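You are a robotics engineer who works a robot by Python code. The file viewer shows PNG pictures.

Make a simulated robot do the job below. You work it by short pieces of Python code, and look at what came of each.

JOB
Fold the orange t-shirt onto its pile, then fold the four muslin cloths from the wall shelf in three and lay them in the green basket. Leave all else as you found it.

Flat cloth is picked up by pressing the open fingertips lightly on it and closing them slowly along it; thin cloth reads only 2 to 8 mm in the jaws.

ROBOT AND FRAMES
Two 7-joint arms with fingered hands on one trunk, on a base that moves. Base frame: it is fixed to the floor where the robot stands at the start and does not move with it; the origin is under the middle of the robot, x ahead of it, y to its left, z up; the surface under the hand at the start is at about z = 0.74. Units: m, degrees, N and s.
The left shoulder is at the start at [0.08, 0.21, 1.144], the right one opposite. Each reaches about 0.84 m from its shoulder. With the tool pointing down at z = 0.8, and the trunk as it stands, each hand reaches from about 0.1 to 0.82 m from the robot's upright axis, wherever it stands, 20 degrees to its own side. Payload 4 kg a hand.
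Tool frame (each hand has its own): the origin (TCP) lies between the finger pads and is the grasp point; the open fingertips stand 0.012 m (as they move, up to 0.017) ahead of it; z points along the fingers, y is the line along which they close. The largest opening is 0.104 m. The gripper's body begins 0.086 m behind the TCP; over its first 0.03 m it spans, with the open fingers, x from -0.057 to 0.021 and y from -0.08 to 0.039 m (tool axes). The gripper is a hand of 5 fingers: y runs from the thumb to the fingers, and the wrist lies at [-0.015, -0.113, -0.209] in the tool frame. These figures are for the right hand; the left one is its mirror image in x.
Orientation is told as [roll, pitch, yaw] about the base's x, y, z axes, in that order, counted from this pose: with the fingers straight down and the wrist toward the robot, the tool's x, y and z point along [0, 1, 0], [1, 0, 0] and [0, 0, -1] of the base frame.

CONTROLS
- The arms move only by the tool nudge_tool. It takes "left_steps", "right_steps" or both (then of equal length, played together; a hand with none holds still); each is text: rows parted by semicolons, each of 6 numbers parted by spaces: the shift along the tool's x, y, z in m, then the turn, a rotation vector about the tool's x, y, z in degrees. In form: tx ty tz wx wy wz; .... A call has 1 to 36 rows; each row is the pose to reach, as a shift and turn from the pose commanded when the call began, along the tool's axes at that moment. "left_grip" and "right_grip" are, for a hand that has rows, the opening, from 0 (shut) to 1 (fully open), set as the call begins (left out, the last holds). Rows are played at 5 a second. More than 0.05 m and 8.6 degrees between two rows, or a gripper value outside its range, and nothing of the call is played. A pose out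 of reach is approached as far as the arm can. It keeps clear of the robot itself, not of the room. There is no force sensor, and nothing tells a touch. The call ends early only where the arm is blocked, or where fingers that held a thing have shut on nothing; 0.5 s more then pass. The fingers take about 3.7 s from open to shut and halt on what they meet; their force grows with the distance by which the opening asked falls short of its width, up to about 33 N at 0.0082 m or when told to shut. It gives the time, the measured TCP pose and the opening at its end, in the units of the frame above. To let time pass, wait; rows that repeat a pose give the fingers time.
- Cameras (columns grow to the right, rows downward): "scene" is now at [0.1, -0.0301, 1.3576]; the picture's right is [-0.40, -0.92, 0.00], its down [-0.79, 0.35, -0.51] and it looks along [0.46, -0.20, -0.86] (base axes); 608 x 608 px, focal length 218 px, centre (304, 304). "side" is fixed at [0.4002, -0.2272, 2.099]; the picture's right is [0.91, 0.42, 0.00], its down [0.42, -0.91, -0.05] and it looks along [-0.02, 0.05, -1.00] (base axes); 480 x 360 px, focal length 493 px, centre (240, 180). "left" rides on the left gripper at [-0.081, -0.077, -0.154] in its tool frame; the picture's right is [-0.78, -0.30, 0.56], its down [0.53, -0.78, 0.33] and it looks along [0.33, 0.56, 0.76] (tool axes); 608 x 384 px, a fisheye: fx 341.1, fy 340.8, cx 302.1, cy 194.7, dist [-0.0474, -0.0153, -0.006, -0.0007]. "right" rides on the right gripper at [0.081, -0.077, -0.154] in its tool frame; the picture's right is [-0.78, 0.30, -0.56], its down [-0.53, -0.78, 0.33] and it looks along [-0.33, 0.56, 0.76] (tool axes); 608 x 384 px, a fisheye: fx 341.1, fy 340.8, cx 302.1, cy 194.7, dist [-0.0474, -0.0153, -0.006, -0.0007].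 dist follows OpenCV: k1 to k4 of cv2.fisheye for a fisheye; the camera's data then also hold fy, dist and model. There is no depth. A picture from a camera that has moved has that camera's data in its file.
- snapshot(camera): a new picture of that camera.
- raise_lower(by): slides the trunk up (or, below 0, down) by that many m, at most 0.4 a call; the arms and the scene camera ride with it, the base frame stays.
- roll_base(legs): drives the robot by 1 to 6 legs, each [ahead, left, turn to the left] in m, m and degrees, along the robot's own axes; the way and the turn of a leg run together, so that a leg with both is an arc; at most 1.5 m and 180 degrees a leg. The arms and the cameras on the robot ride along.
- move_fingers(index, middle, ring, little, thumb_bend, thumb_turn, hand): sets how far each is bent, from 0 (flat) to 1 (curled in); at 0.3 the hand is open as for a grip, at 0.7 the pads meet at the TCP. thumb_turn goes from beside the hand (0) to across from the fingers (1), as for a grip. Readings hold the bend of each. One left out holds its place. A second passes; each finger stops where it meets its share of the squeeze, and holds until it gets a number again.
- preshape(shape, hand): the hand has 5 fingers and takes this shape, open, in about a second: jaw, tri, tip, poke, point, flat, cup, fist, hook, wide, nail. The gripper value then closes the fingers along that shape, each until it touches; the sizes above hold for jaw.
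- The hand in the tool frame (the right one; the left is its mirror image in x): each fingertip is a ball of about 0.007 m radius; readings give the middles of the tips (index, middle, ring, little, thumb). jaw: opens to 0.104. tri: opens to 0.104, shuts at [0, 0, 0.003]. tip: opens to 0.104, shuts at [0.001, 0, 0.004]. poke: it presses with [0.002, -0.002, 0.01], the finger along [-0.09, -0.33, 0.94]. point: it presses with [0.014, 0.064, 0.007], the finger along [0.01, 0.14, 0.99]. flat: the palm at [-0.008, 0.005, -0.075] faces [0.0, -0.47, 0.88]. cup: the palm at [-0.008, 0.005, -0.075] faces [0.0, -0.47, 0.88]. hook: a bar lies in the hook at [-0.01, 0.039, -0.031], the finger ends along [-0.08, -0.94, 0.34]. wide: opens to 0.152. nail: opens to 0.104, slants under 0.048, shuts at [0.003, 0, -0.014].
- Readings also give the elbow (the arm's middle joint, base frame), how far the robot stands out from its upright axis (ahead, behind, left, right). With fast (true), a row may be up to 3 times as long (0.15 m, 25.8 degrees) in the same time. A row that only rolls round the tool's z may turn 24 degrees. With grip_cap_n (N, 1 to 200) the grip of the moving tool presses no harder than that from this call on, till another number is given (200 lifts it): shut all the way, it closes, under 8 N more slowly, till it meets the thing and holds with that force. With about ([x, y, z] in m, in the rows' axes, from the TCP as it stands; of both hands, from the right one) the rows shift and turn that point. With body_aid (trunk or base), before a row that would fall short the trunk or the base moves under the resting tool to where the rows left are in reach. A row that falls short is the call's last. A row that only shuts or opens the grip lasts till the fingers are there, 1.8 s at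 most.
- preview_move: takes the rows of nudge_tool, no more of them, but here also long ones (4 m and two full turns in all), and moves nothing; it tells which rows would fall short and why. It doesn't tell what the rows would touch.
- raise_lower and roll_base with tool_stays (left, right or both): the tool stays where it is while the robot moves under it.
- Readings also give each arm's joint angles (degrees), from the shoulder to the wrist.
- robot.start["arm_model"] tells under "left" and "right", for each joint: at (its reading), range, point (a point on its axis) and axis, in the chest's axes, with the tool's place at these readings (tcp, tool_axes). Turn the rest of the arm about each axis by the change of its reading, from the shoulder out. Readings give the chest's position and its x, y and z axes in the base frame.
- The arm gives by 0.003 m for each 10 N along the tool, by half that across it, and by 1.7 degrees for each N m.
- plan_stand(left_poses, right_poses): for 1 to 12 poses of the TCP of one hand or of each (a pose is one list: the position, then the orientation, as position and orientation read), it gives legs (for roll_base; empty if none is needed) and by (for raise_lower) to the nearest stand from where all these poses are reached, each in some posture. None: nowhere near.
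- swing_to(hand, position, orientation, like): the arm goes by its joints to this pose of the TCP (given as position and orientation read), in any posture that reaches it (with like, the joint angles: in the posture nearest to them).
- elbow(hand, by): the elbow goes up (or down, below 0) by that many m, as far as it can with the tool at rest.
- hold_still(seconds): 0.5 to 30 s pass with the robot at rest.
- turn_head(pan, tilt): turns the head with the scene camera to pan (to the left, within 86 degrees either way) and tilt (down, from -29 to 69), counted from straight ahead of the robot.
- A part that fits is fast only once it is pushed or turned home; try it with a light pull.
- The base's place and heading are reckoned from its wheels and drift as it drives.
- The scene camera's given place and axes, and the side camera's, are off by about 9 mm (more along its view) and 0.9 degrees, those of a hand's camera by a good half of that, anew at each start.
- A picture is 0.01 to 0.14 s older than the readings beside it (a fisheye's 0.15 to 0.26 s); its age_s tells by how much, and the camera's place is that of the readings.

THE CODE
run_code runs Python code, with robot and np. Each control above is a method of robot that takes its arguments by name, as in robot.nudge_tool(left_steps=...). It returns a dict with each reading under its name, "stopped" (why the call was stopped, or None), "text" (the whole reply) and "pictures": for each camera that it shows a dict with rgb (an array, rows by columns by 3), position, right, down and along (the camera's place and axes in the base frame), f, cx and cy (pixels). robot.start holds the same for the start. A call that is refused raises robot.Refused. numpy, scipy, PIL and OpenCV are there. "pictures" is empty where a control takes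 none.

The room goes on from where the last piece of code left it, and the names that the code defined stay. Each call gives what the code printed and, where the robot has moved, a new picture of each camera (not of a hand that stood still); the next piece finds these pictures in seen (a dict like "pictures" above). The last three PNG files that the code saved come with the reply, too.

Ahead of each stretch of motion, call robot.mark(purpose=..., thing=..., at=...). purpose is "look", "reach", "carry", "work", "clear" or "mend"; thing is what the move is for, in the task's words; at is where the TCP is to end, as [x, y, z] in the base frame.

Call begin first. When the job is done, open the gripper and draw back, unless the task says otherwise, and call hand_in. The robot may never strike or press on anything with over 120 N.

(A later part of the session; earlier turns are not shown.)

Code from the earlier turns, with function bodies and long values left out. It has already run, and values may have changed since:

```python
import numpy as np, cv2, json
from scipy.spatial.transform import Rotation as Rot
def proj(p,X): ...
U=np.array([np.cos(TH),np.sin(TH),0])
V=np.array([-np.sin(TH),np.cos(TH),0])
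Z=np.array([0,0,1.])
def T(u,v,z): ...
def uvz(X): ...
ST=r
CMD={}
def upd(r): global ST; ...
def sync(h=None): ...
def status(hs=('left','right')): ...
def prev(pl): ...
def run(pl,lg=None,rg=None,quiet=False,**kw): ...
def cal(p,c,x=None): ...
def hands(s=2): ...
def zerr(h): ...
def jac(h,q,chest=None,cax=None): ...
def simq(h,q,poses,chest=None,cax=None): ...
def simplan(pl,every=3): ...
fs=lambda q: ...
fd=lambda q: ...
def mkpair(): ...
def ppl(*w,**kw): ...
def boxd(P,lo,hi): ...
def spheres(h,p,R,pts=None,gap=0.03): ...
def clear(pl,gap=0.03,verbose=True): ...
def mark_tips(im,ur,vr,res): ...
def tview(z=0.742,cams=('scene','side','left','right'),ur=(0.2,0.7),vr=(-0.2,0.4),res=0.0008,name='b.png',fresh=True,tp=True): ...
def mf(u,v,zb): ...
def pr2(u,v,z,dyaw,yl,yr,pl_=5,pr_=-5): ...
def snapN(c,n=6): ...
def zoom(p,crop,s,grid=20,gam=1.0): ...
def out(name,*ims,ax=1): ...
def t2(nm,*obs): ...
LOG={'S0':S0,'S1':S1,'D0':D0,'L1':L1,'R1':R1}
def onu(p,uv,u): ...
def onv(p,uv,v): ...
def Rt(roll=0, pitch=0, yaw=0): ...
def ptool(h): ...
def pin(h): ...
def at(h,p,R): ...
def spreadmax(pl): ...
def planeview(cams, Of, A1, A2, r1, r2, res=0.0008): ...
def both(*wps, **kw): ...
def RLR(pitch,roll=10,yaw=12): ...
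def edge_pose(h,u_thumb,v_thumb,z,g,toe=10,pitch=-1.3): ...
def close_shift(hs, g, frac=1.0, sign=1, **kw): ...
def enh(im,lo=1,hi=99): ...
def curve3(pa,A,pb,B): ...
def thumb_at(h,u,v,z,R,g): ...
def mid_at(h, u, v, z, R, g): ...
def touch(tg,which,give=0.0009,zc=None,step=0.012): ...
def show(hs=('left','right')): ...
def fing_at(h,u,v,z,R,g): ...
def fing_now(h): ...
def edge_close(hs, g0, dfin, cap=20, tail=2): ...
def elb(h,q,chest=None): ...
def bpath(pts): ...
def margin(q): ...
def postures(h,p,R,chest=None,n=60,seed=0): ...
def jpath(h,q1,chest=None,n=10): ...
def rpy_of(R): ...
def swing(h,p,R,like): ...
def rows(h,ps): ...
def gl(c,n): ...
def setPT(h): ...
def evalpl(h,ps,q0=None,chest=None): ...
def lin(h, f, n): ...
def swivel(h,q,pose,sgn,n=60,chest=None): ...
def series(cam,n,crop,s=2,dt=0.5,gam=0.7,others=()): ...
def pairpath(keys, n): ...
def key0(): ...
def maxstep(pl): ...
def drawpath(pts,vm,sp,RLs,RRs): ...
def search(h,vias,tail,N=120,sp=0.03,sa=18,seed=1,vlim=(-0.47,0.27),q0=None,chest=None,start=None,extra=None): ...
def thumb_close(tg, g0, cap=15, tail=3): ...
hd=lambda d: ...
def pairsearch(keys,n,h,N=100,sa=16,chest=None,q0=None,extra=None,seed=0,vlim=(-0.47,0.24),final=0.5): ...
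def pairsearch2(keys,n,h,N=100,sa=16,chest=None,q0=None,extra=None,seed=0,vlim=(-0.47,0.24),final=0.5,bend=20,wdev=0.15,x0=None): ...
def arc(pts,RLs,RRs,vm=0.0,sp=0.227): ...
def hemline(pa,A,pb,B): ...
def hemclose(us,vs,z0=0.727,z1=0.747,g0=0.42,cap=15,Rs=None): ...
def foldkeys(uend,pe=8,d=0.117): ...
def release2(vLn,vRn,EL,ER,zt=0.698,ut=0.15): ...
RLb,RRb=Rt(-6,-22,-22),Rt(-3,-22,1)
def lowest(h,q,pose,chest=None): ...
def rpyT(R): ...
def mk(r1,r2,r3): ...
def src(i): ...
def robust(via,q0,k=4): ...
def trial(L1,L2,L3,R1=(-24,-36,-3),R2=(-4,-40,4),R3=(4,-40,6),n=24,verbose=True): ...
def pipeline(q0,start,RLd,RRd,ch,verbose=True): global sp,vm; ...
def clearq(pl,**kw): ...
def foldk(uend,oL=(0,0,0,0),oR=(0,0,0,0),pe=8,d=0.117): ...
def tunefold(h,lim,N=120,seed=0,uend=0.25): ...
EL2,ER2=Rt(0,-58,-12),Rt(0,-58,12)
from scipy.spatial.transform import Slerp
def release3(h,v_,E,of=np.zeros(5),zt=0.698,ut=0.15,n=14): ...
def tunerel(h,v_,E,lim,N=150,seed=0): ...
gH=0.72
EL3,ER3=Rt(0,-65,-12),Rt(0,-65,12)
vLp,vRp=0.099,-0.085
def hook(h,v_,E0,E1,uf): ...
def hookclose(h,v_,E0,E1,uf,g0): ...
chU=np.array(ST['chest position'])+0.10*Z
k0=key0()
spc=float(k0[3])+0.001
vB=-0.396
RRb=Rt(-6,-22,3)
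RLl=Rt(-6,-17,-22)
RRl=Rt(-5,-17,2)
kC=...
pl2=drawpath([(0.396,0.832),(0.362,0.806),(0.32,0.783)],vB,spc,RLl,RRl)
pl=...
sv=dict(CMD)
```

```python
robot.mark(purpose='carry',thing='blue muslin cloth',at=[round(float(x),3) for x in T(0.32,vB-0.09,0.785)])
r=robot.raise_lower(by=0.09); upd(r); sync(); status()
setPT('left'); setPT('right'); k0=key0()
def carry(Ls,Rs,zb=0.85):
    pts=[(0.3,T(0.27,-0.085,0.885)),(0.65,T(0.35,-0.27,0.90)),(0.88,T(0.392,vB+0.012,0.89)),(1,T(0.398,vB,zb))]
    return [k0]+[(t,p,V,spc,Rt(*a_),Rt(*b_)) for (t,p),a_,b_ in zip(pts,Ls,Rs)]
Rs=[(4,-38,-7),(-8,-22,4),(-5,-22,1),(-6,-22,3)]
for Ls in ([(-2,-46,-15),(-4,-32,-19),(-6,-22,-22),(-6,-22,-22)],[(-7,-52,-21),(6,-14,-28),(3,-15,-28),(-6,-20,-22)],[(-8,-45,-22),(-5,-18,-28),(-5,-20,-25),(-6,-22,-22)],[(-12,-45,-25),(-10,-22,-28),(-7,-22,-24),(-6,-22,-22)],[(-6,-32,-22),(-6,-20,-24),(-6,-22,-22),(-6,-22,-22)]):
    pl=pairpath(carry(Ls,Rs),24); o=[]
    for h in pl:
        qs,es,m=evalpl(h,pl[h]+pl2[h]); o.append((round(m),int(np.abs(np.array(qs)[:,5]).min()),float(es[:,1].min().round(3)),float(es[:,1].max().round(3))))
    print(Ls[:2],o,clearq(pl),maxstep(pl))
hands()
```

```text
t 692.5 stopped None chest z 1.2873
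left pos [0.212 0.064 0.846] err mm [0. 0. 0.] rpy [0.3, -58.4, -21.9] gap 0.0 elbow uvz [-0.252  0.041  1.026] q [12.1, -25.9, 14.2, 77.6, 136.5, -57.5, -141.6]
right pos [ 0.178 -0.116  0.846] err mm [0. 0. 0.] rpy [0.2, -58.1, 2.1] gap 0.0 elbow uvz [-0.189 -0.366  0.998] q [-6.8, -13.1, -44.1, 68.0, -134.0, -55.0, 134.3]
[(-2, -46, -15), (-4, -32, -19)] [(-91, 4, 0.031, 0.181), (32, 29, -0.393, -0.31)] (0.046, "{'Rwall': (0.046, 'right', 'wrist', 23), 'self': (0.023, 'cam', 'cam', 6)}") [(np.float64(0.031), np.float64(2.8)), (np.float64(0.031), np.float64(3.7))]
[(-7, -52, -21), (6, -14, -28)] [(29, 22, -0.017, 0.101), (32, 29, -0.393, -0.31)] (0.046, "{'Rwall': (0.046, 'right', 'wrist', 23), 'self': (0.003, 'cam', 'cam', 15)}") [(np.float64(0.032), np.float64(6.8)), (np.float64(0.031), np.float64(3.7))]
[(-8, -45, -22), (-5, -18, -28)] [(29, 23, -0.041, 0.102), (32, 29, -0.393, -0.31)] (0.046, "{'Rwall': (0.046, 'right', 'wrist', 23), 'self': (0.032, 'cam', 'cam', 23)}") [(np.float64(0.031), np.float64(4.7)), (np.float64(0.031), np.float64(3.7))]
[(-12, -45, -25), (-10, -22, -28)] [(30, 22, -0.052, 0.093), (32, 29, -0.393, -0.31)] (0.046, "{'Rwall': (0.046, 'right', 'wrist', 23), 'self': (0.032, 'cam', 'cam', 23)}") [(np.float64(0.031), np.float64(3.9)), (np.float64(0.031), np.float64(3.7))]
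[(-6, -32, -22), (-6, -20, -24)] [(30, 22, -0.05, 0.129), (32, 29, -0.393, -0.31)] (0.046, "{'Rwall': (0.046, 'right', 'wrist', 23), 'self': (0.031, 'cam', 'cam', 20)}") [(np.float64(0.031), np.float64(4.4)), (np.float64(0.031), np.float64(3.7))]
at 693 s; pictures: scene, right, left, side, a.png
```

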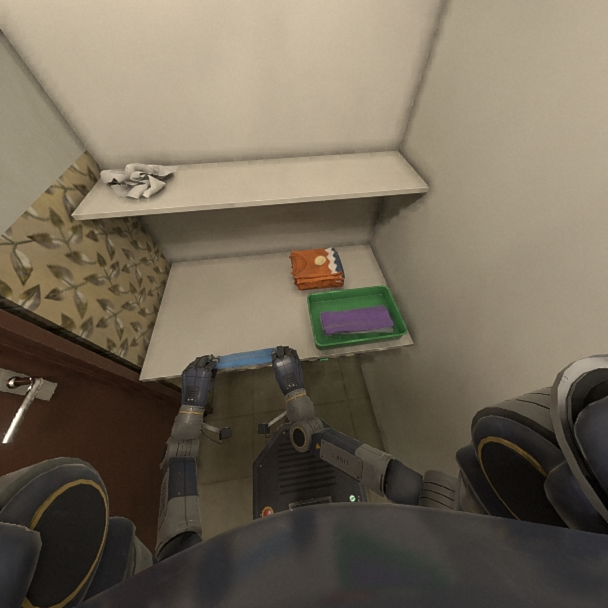

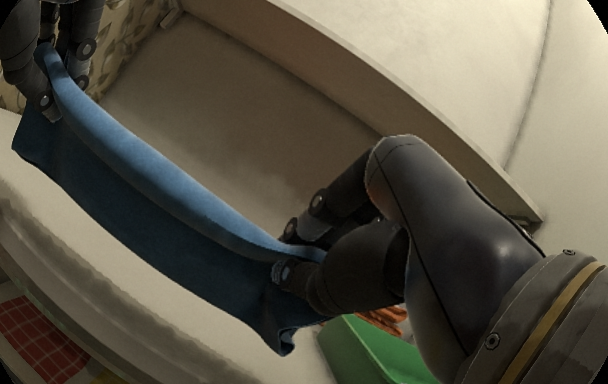

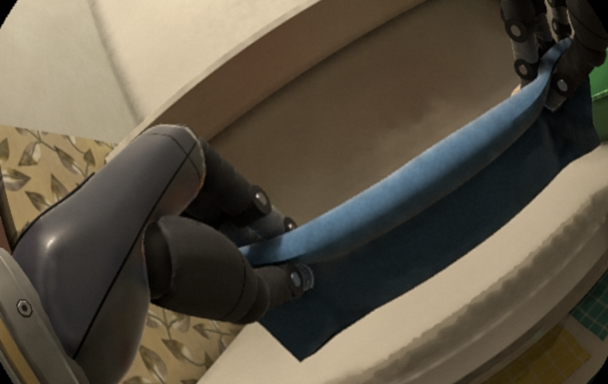

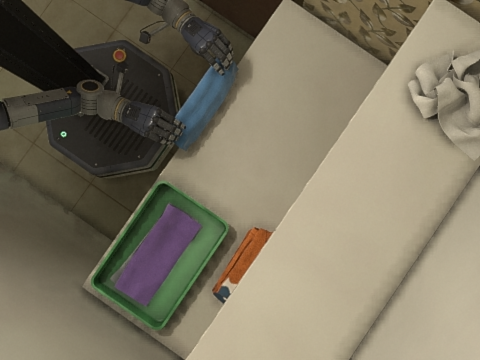

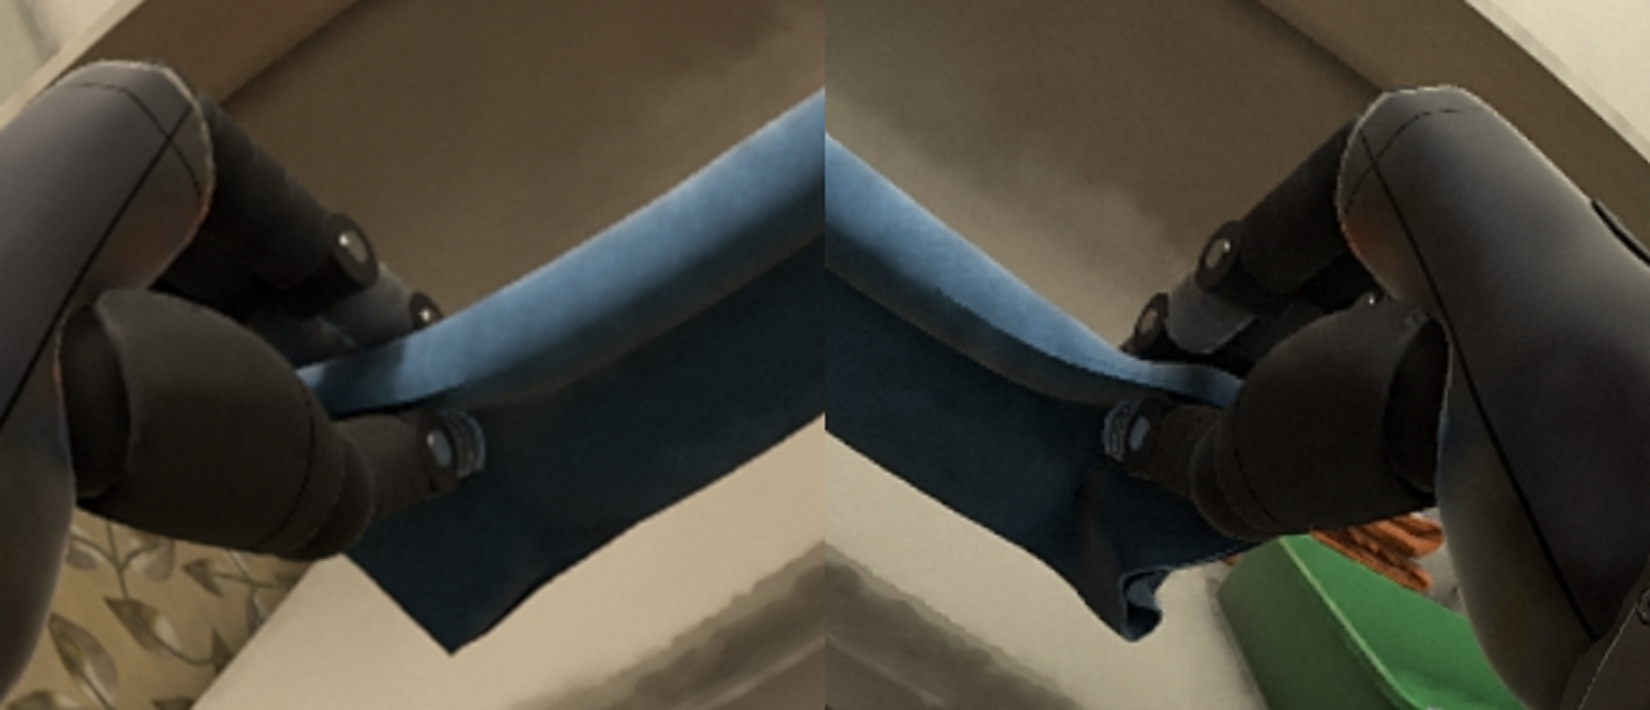

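```python
pl=pairpath(carry([(-8,-45,-22),(-5,-18,-28),(-5,-20,-25),(-6,-22,-22)],Rs,zb=0.853),26)
if prev(pl):
    ok=run({h:pl[h][:14] for h in pl})
    rest={h:pl[h][14:] for h in pl}
    qs,es,m=evalpl('right',rest['right']); print(es[:,1].min(),m)
    if ok and es[:,1].min()>-0.45 and m>10:
        run(rest); tview(z=0.76,cams=('scene','side'),ur=(0.15,0.55),vr=(-0.6,-0.18),res=0.0006)
```

```text
preview 26 rows: every row is in reach
t 696.3 stopped None chest z 1.2874
left pos [ 0.304 -0.176  0.904] err mm [-0.3 -0.2 -0.1] rpy [-6.5, -23.8, -37.2] gap 0.0 elbow uvz [-0.106  0.071  0.987] q [-25.6, 4.5, 11.4, 93.4, 24.8, -40.9, -22.6]
right pos [ 0.273 -0.356  0.904] err mm [-0.3  0.4  1.1] rpy [-6.1, -25.1, -8.0] gap 0.0 elbow uvz [-0.158 -0.334  0.991] q [21.6, -5.9, -28.5, 102.0, -18.1, -35.7, 10.9]
-0.3839264387889698 46.61991769737418
t 699.3 stopped None chest z 1.2874
left pos [ 0.342 -0.369  0.857] err mm [-0.9 -1.1 -1.6] rpy [-6.1, -21.7, -31.7] gap 0.0 elbow uvz [-0.002 -0.029  1.026] q [-43.4, 33.5, 10.5, 49.7, -22.3, -24.8, 25.8]
right pos [ 0.312 -0.55   0.858] err mm [ 0.  -1.7  0.1] rpy [-6.2, -22.1, -6.7] gap 0.0 elbow uvz [-0.066 -0.382  0.993] q [36.0, 14.9, -15.4, 75.4, 32.6, -35.0, -40.6]
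at 700 s; pictures: scene, right, left, side, b.png
```

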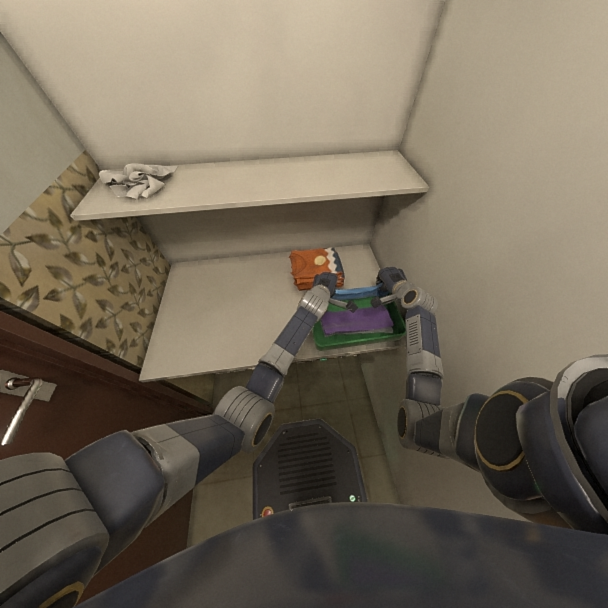

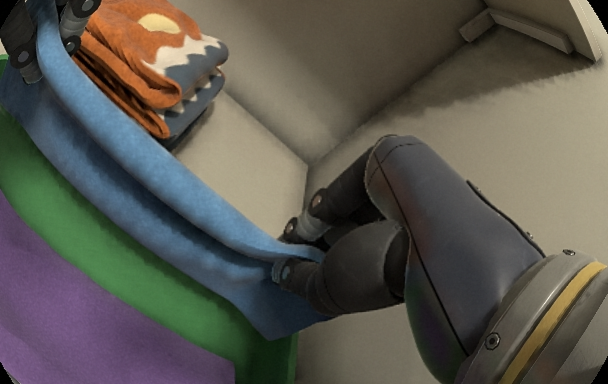

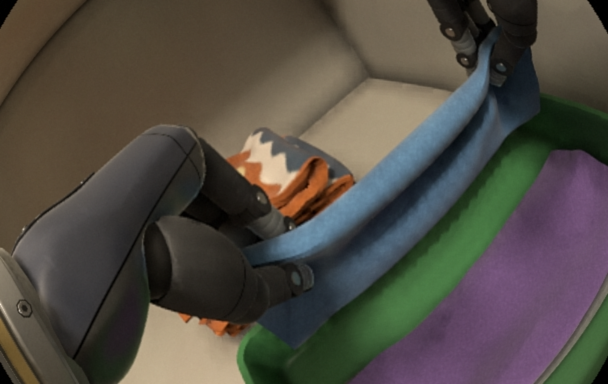

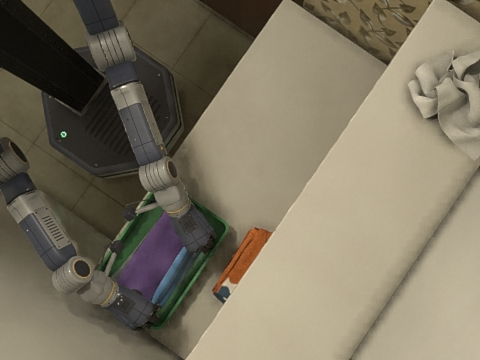

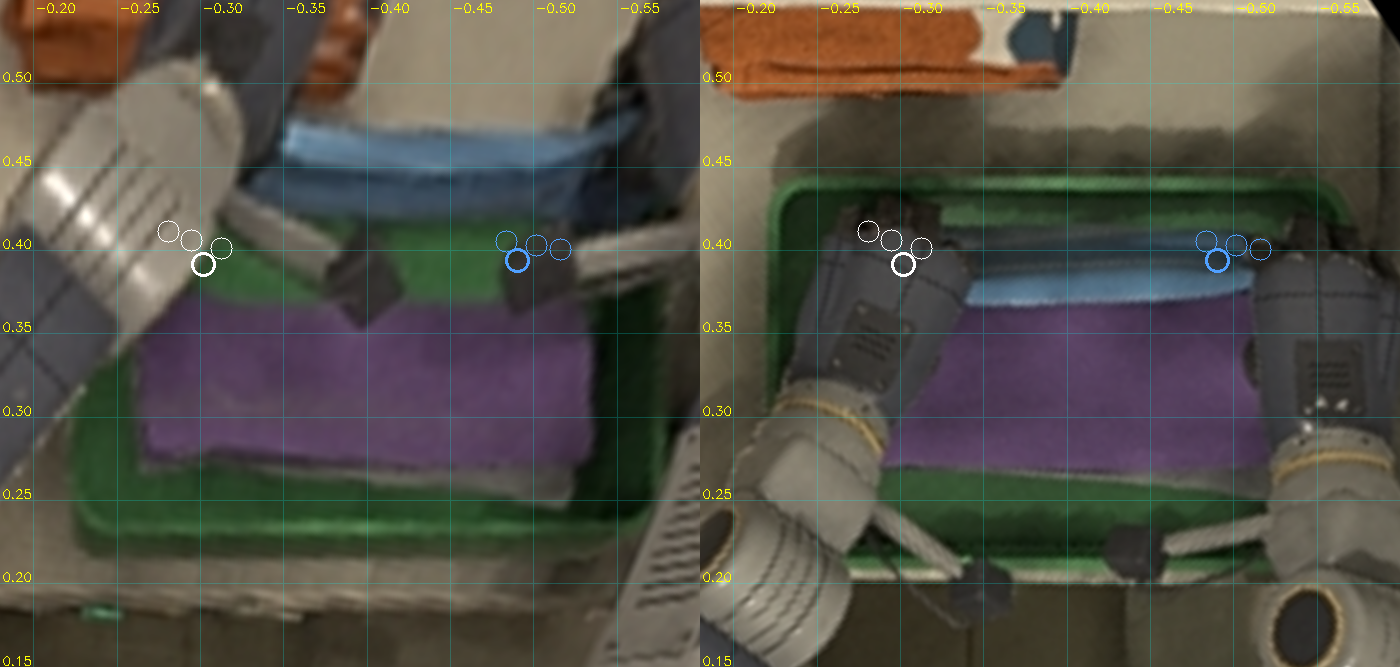

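```python
pp=pairpath(arc([(0.388,0.826),(0.358,0.801),(0.317,0.782)],RLl,RRl,vm=vB,sp=spc),10)
clear(pp); qs,es,m=evalpl('right',pp['right']); print(es[:,1].min())
if prev(pp):
    run(pp); hands(); tview(z=0.762,cams=('scene','side'),ur=(0.15,0.55),vr=(-0.6,-0.18),res=0.0006)
```

```text
left end q [-53.  25.  14.  52. -33. -25.  40.] joint margin 44 (j4,row 3)
right end q [ 42.   4. -14.  76.  39. -35. -55.] joint margin 65 (j1,row 9)
{'Rwall': (0.046, 'right', 'wrist', 0), 'basket': (0.037, 'right', 'thumb', 9), 'self': (0.028, 'cam', 'cam', 9)}
-0.38294946568681404
preview 10 rows: every row is in reach
t 702.8 stopped None chest z 1.2874
left pos [ 0.263 -0.354  0.787] err mm [-0.8  0.  -0.3] rpy [-6.2, -16.9, -32.0] gap 0.0 elbow uvz [-0.047 -0.01   1.006] q [-52.4, 24.4, 13.7, 52.2, -32.3, -24.7, 39.5]
right pos [ 0.233 -0.535  0.788] err mm [-0.1 -0.3  1. ] rpy [-4.8, -17.0, -7.6] gap 0.0 elbow uvz [-0.113 -0.346  0.987] q [41.7, 3.5, -13.1, 76.9, 39.4, -35.5, -55.0]
at 703 s; pictures: scene, right, left, side, a.png, b.png
```

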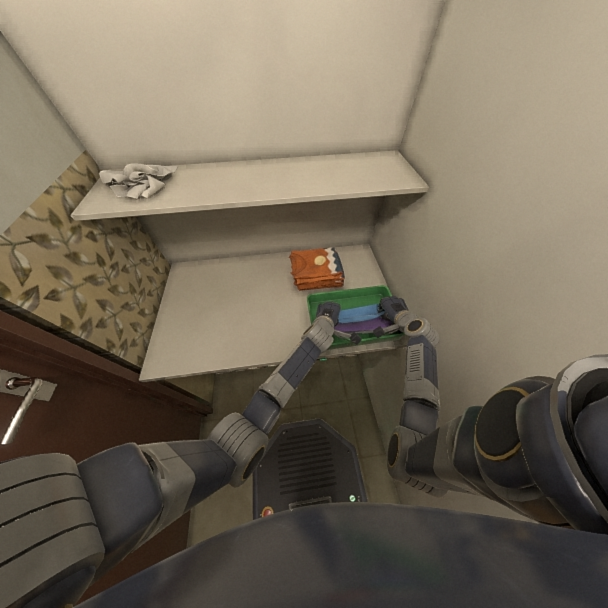

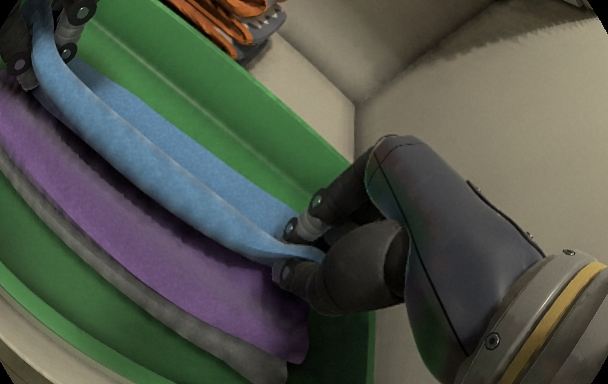

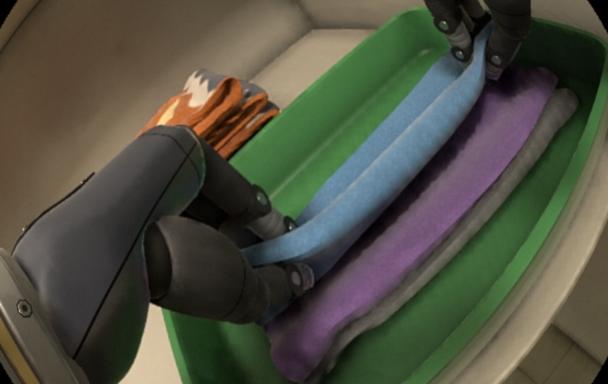

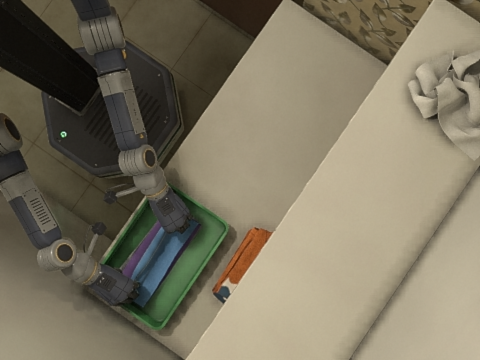

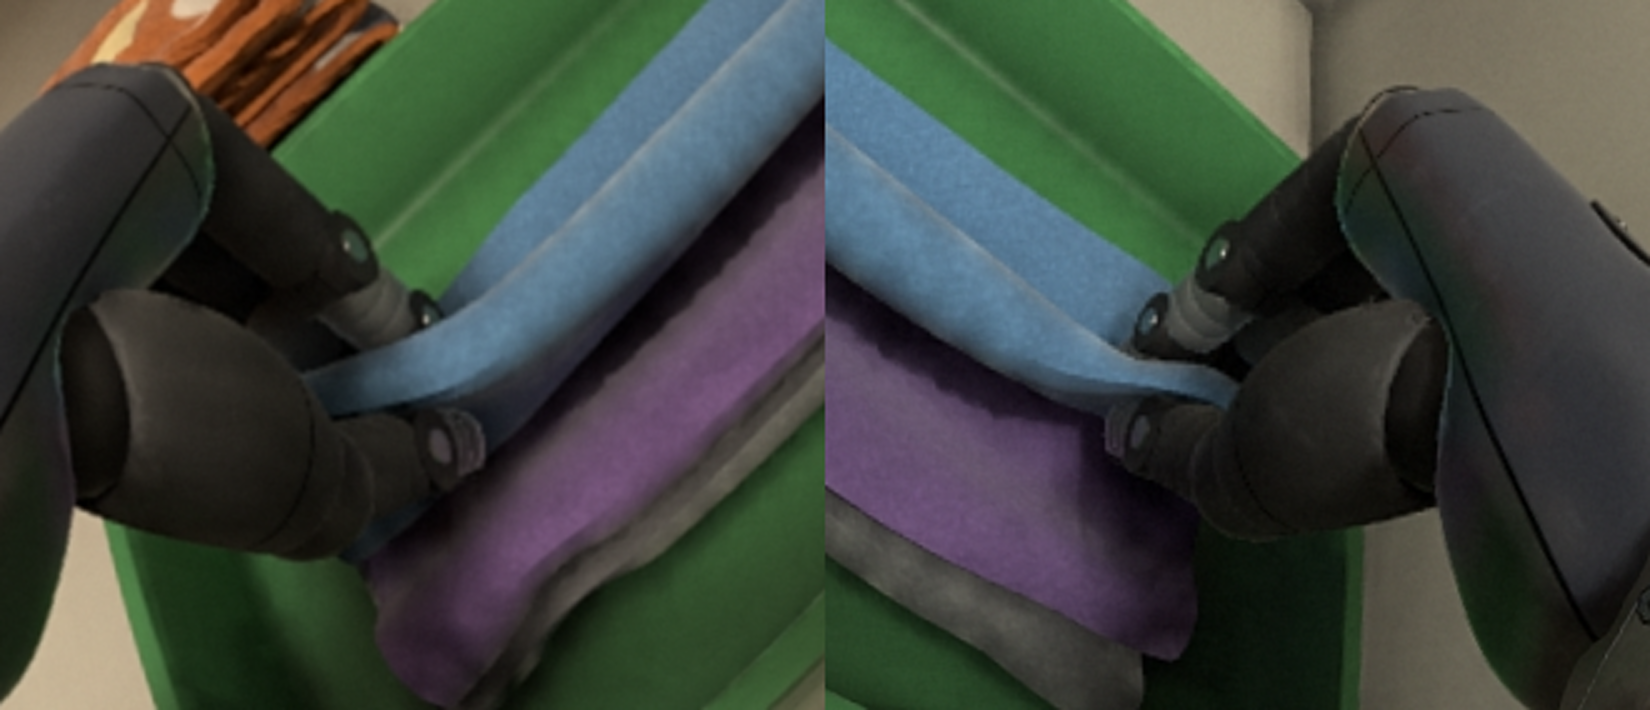

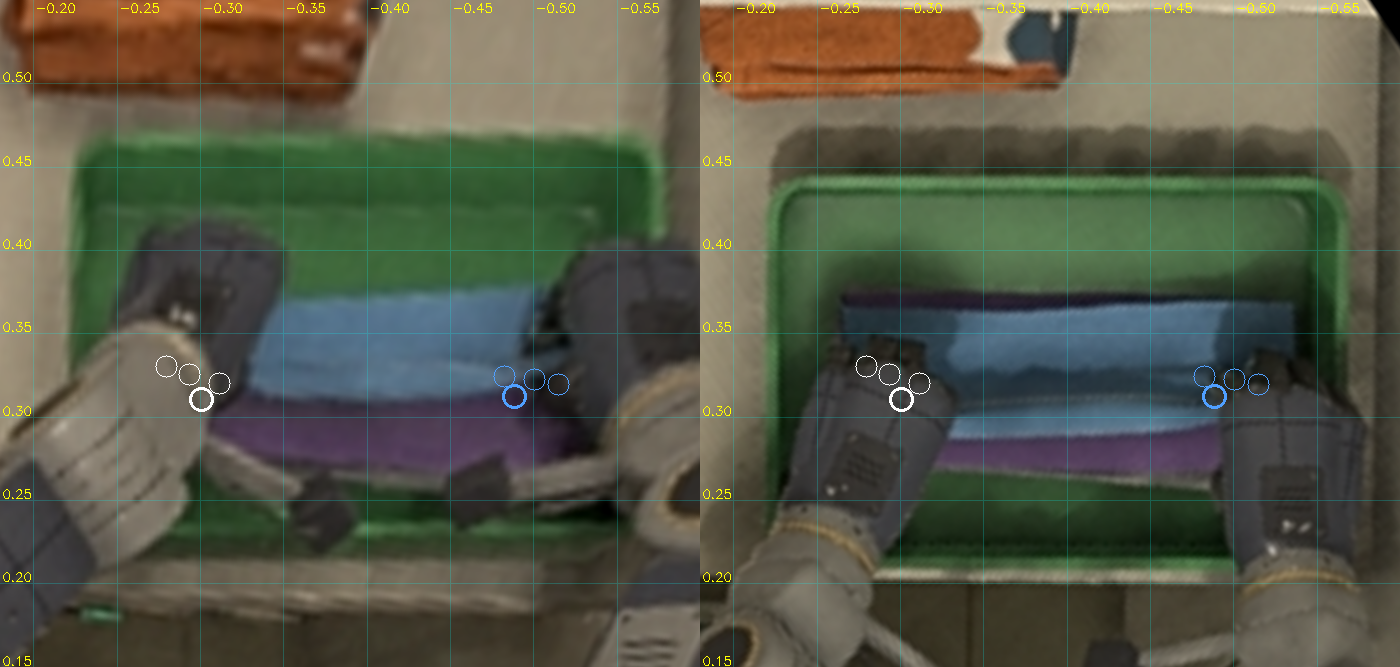

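```python
pl={}
for h in ('left','right'):
    p,R=CMD[h]
    ps=[(p+Z*0.001*k-U*0.0015*k,R) for k in range(1,6)]
    ps+=[(p+du*U+dz*Z,R) for du,dz in [(-0.014,0.011),(-0.023,0.024),(-0.033,0.044),(-0.042,0.07),(-0.048,0.092),(-0.05,0.105)]]
    pl[h]=ps
clear(pl,gap=0.025)
robot.mark(purpose='clear',thing='blue muslin cloth',at=[round(float(x),3) for x in pl['right'][-1][0]])
run(pl,lg=0.24,rg=0.24)
tview(z=0.768,cams=('scene','side','left','right'),ur=(0.18,0.48),vr=(-0.6,-0.18),res=0.0005)
```

```text
left end q [-59.  18.  11.  80. -26. -47.  34.] joint margin 48 (j1,row 10)
right end q [ 45.  -3. -10. 103.  32. -55. -47.] joint margin 44 (j4,row 10)
{'Rwall': (0.046, 'right', 'wrist', 0), 'basket': (0.036, 'right', 'thumb', 4), 'self': (0.028, 'cam', 'cam', 10)}
t 705.4 stopped None chest z 1.2878
left pos [ 0.214 -0.346  0.894] err mm [-1.  -0.   1.2] rpy [-6.2, -16.9, -32.0] gap 0.0259 elbow uvz [-0.076  0.009  0.997] q [-60.6, 18.0, 13.7, 80.6, -25.2, -47.3, 33.1]
right pos [ 0.184 -0.527  0.893] err mm [ 0.1 -0.2  1.8] rpy [-4.9, -17.0, -7.6] gap 0.0248 elbow uvz [-0.138 -0.32   0.99 ] q [44.3, -3.3, -8.8, 103.3, 32.1, -55.5, -46.6]
at 705 s; pictures: scene, right, left, side, b.png
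```

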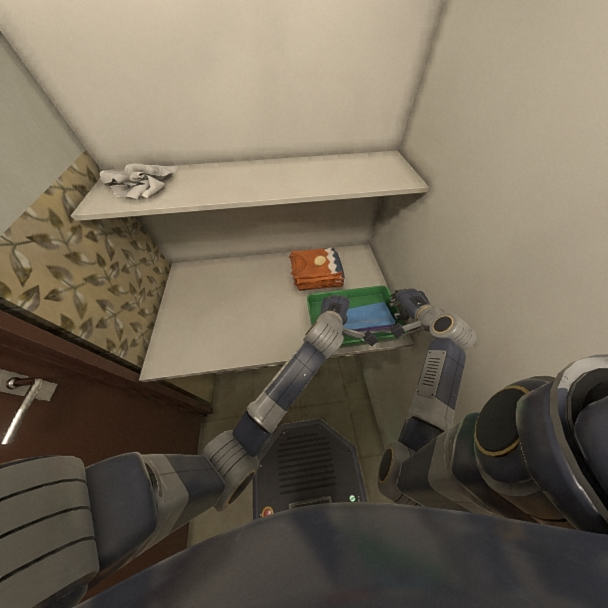

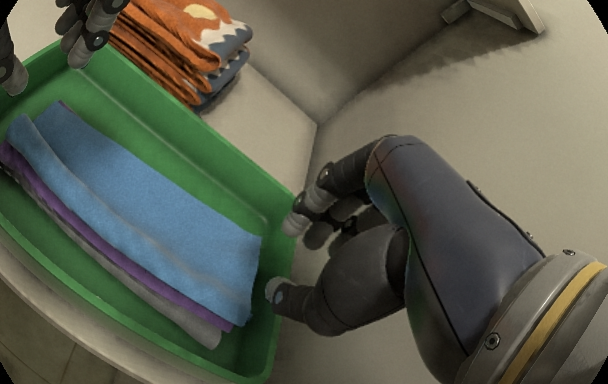

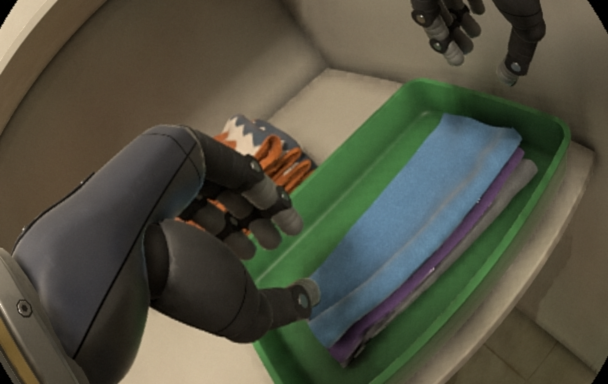

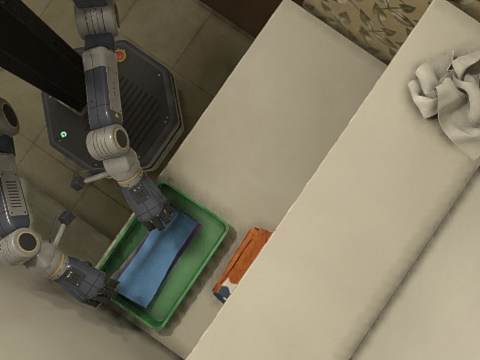

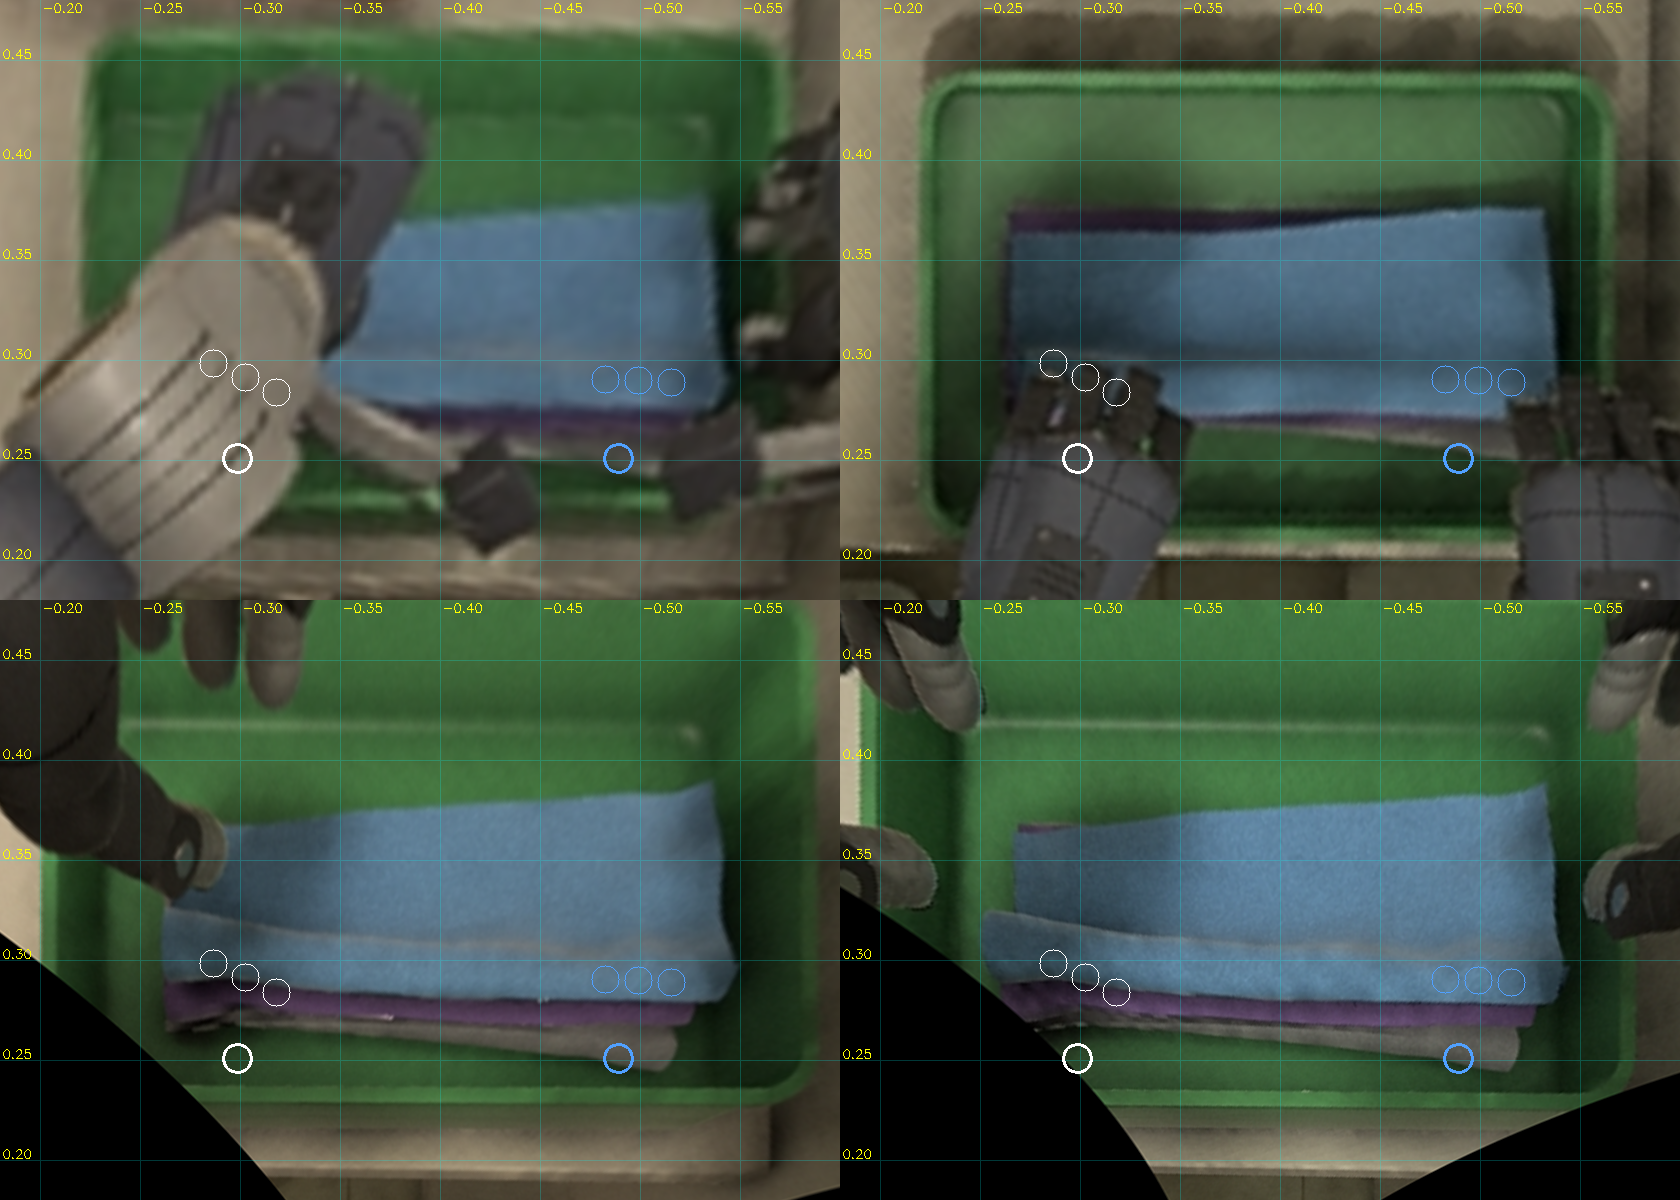

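```python
Dn=cal(snapN('side',10),'side'); Sn=cal(snapN('scene',10),'scene')
out('a.png',zoom(Dn,(400,40,480,160),9,grid=10,gam=1.3),zoom(Sn,(92,155,185,210),11,grid=10,gam=1.3))
ims=[]
for k in ('L2','R2','R3','Sa'):
    p_=LOG[k]; c_=proj(p_,T(0.64,0.26,1.18)); print(k,c_,uvz(np.array(p_['position'])))
    x,y=int(c_[0]),int(c_[1]); w=dict(L2=75,R2=55,R3=55,Sa=38)[k]
    ims.append(zoom(p_,(max(0,x-w),max(0,y-int(w*0.75)),x+w,y+int(w*0.75)),int(460/w),grid=10,gam=1.2))
out('b.png',ims[0],ims[1]); out('c.png',ims[2],ims[3])
```

```text
L2 [243.942 155.117] [0.268 0.169 1.368]
R2 [ 91.438 203.315] [ 0.273 -0.219  1.314]
R3 [ 93.504 130.488] [ 0.433 -0.171  1.231]
Sa [161.134 226.718] [-0.072 -0.139  1.654]
at 705 s; pictures: a.png, b.png, c.png
```

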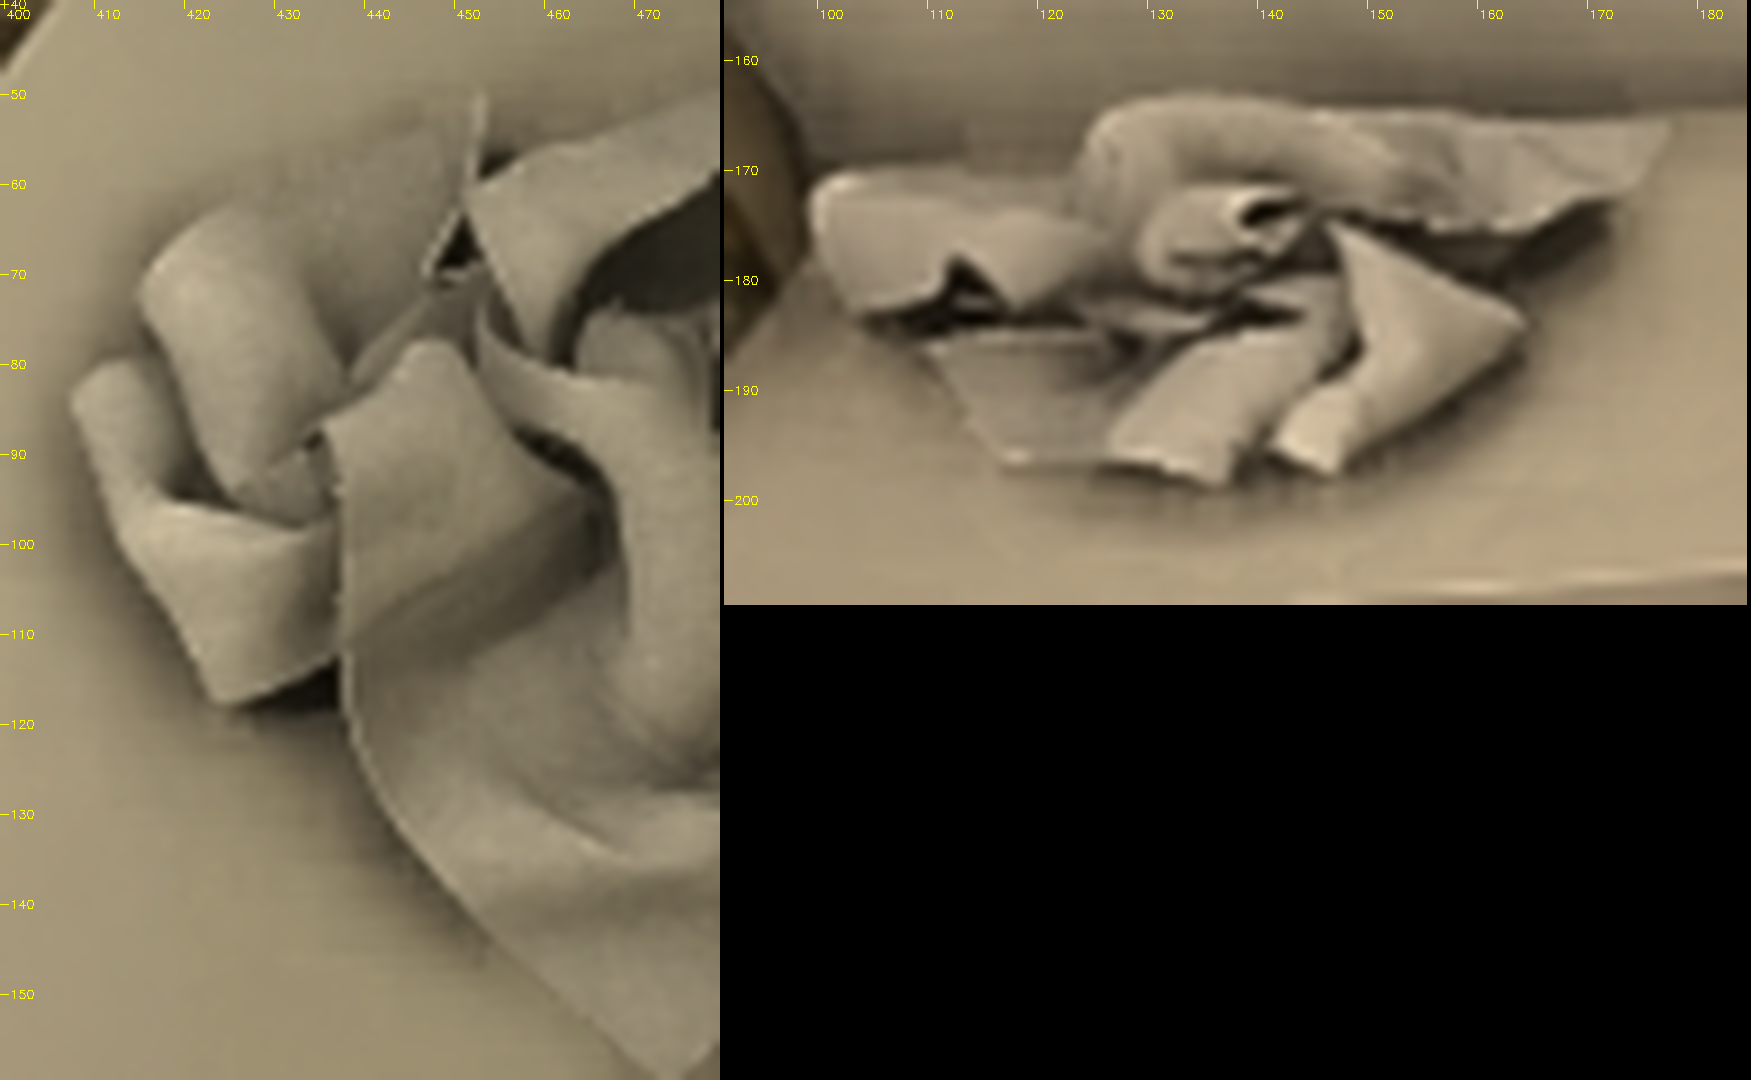

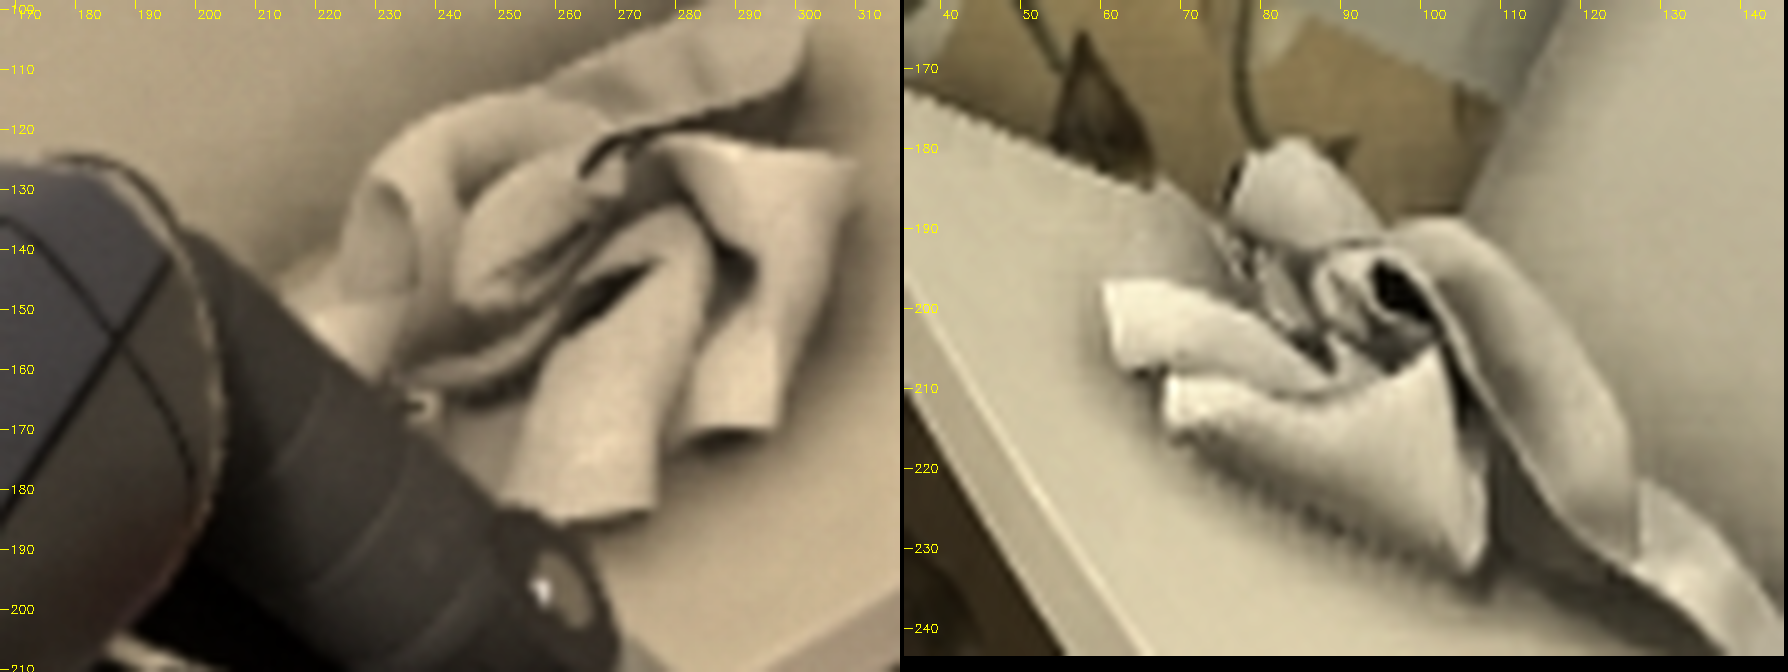

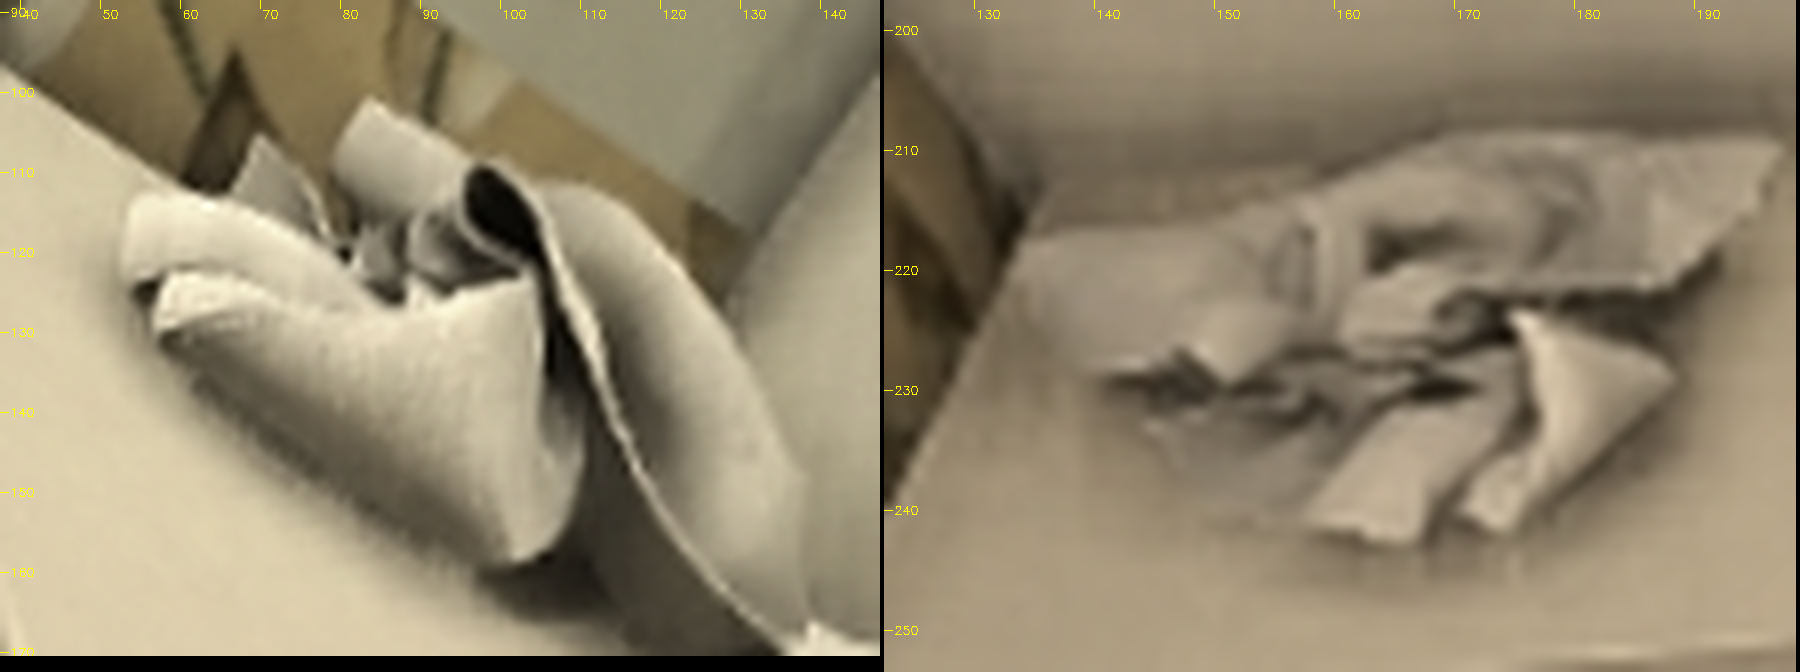

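```python
R3,R2,L2,Sa=LOG['R3'],LOG['R2'],LOG['L2'],LOG['Sa']
t2('raised tip',(Dn,(453,50)),(Sn,(109.8,185.8)),(R3,(70,105.5)))
t2('raised tip2',(Dn,(453,50)),(Sn,(109.8,185.8)))
t2('front left bend',(Dn,(446,53.5)),(Sn,(117,196.5)))
t2('front left bend',(Dn,(432,58)),(Sn,(117,196.5)))
t2('lobe1',(Dn,(415,73)),(Sn,(136.5,198.5)))
t2('lobe2',(Dn,(407.5,85)),(Sn,(146.5,197.5)))
t2('right lobe',(Dn,(424,117.5)),(Sn,(164.5,184)))
t2('far tip',(Dn,(475,161)),(Sn,(177.5,165.5)))
im=planeview([Dn,Sn,Sa],T(0,0,1.175),U,V,(0.50,0.78),(0.10,0.41),0.0005)
out('a.png',*im)
out('b.png',zoom(cal(snapN('side',10),'side'),(420,35,480,95),16,grid=5,gam=1.5))
```

```text
raised tip [0.603 0.303 1.188] [1.6 2.1 1.4]
raised tip2 [0.604 0.303 1.189] [1.7 1.7]
front left bend [0.602 0.304 1.16 ] [2.1 2.1]
front left bend [0.58  0.283 1.169] [4.1 4.1]
lobe1 [0.571 0.238 1.165] [0.6 0.6]
lobe2 [0.572 0.211 1.165] [0. 0.]
right lobe [0.632 0.173 1.169] [0.8 0.8]
far tip [0.759 0.16  1.163] [0.2 0.2]
at 705 s; pictures: a.png, b.png
```

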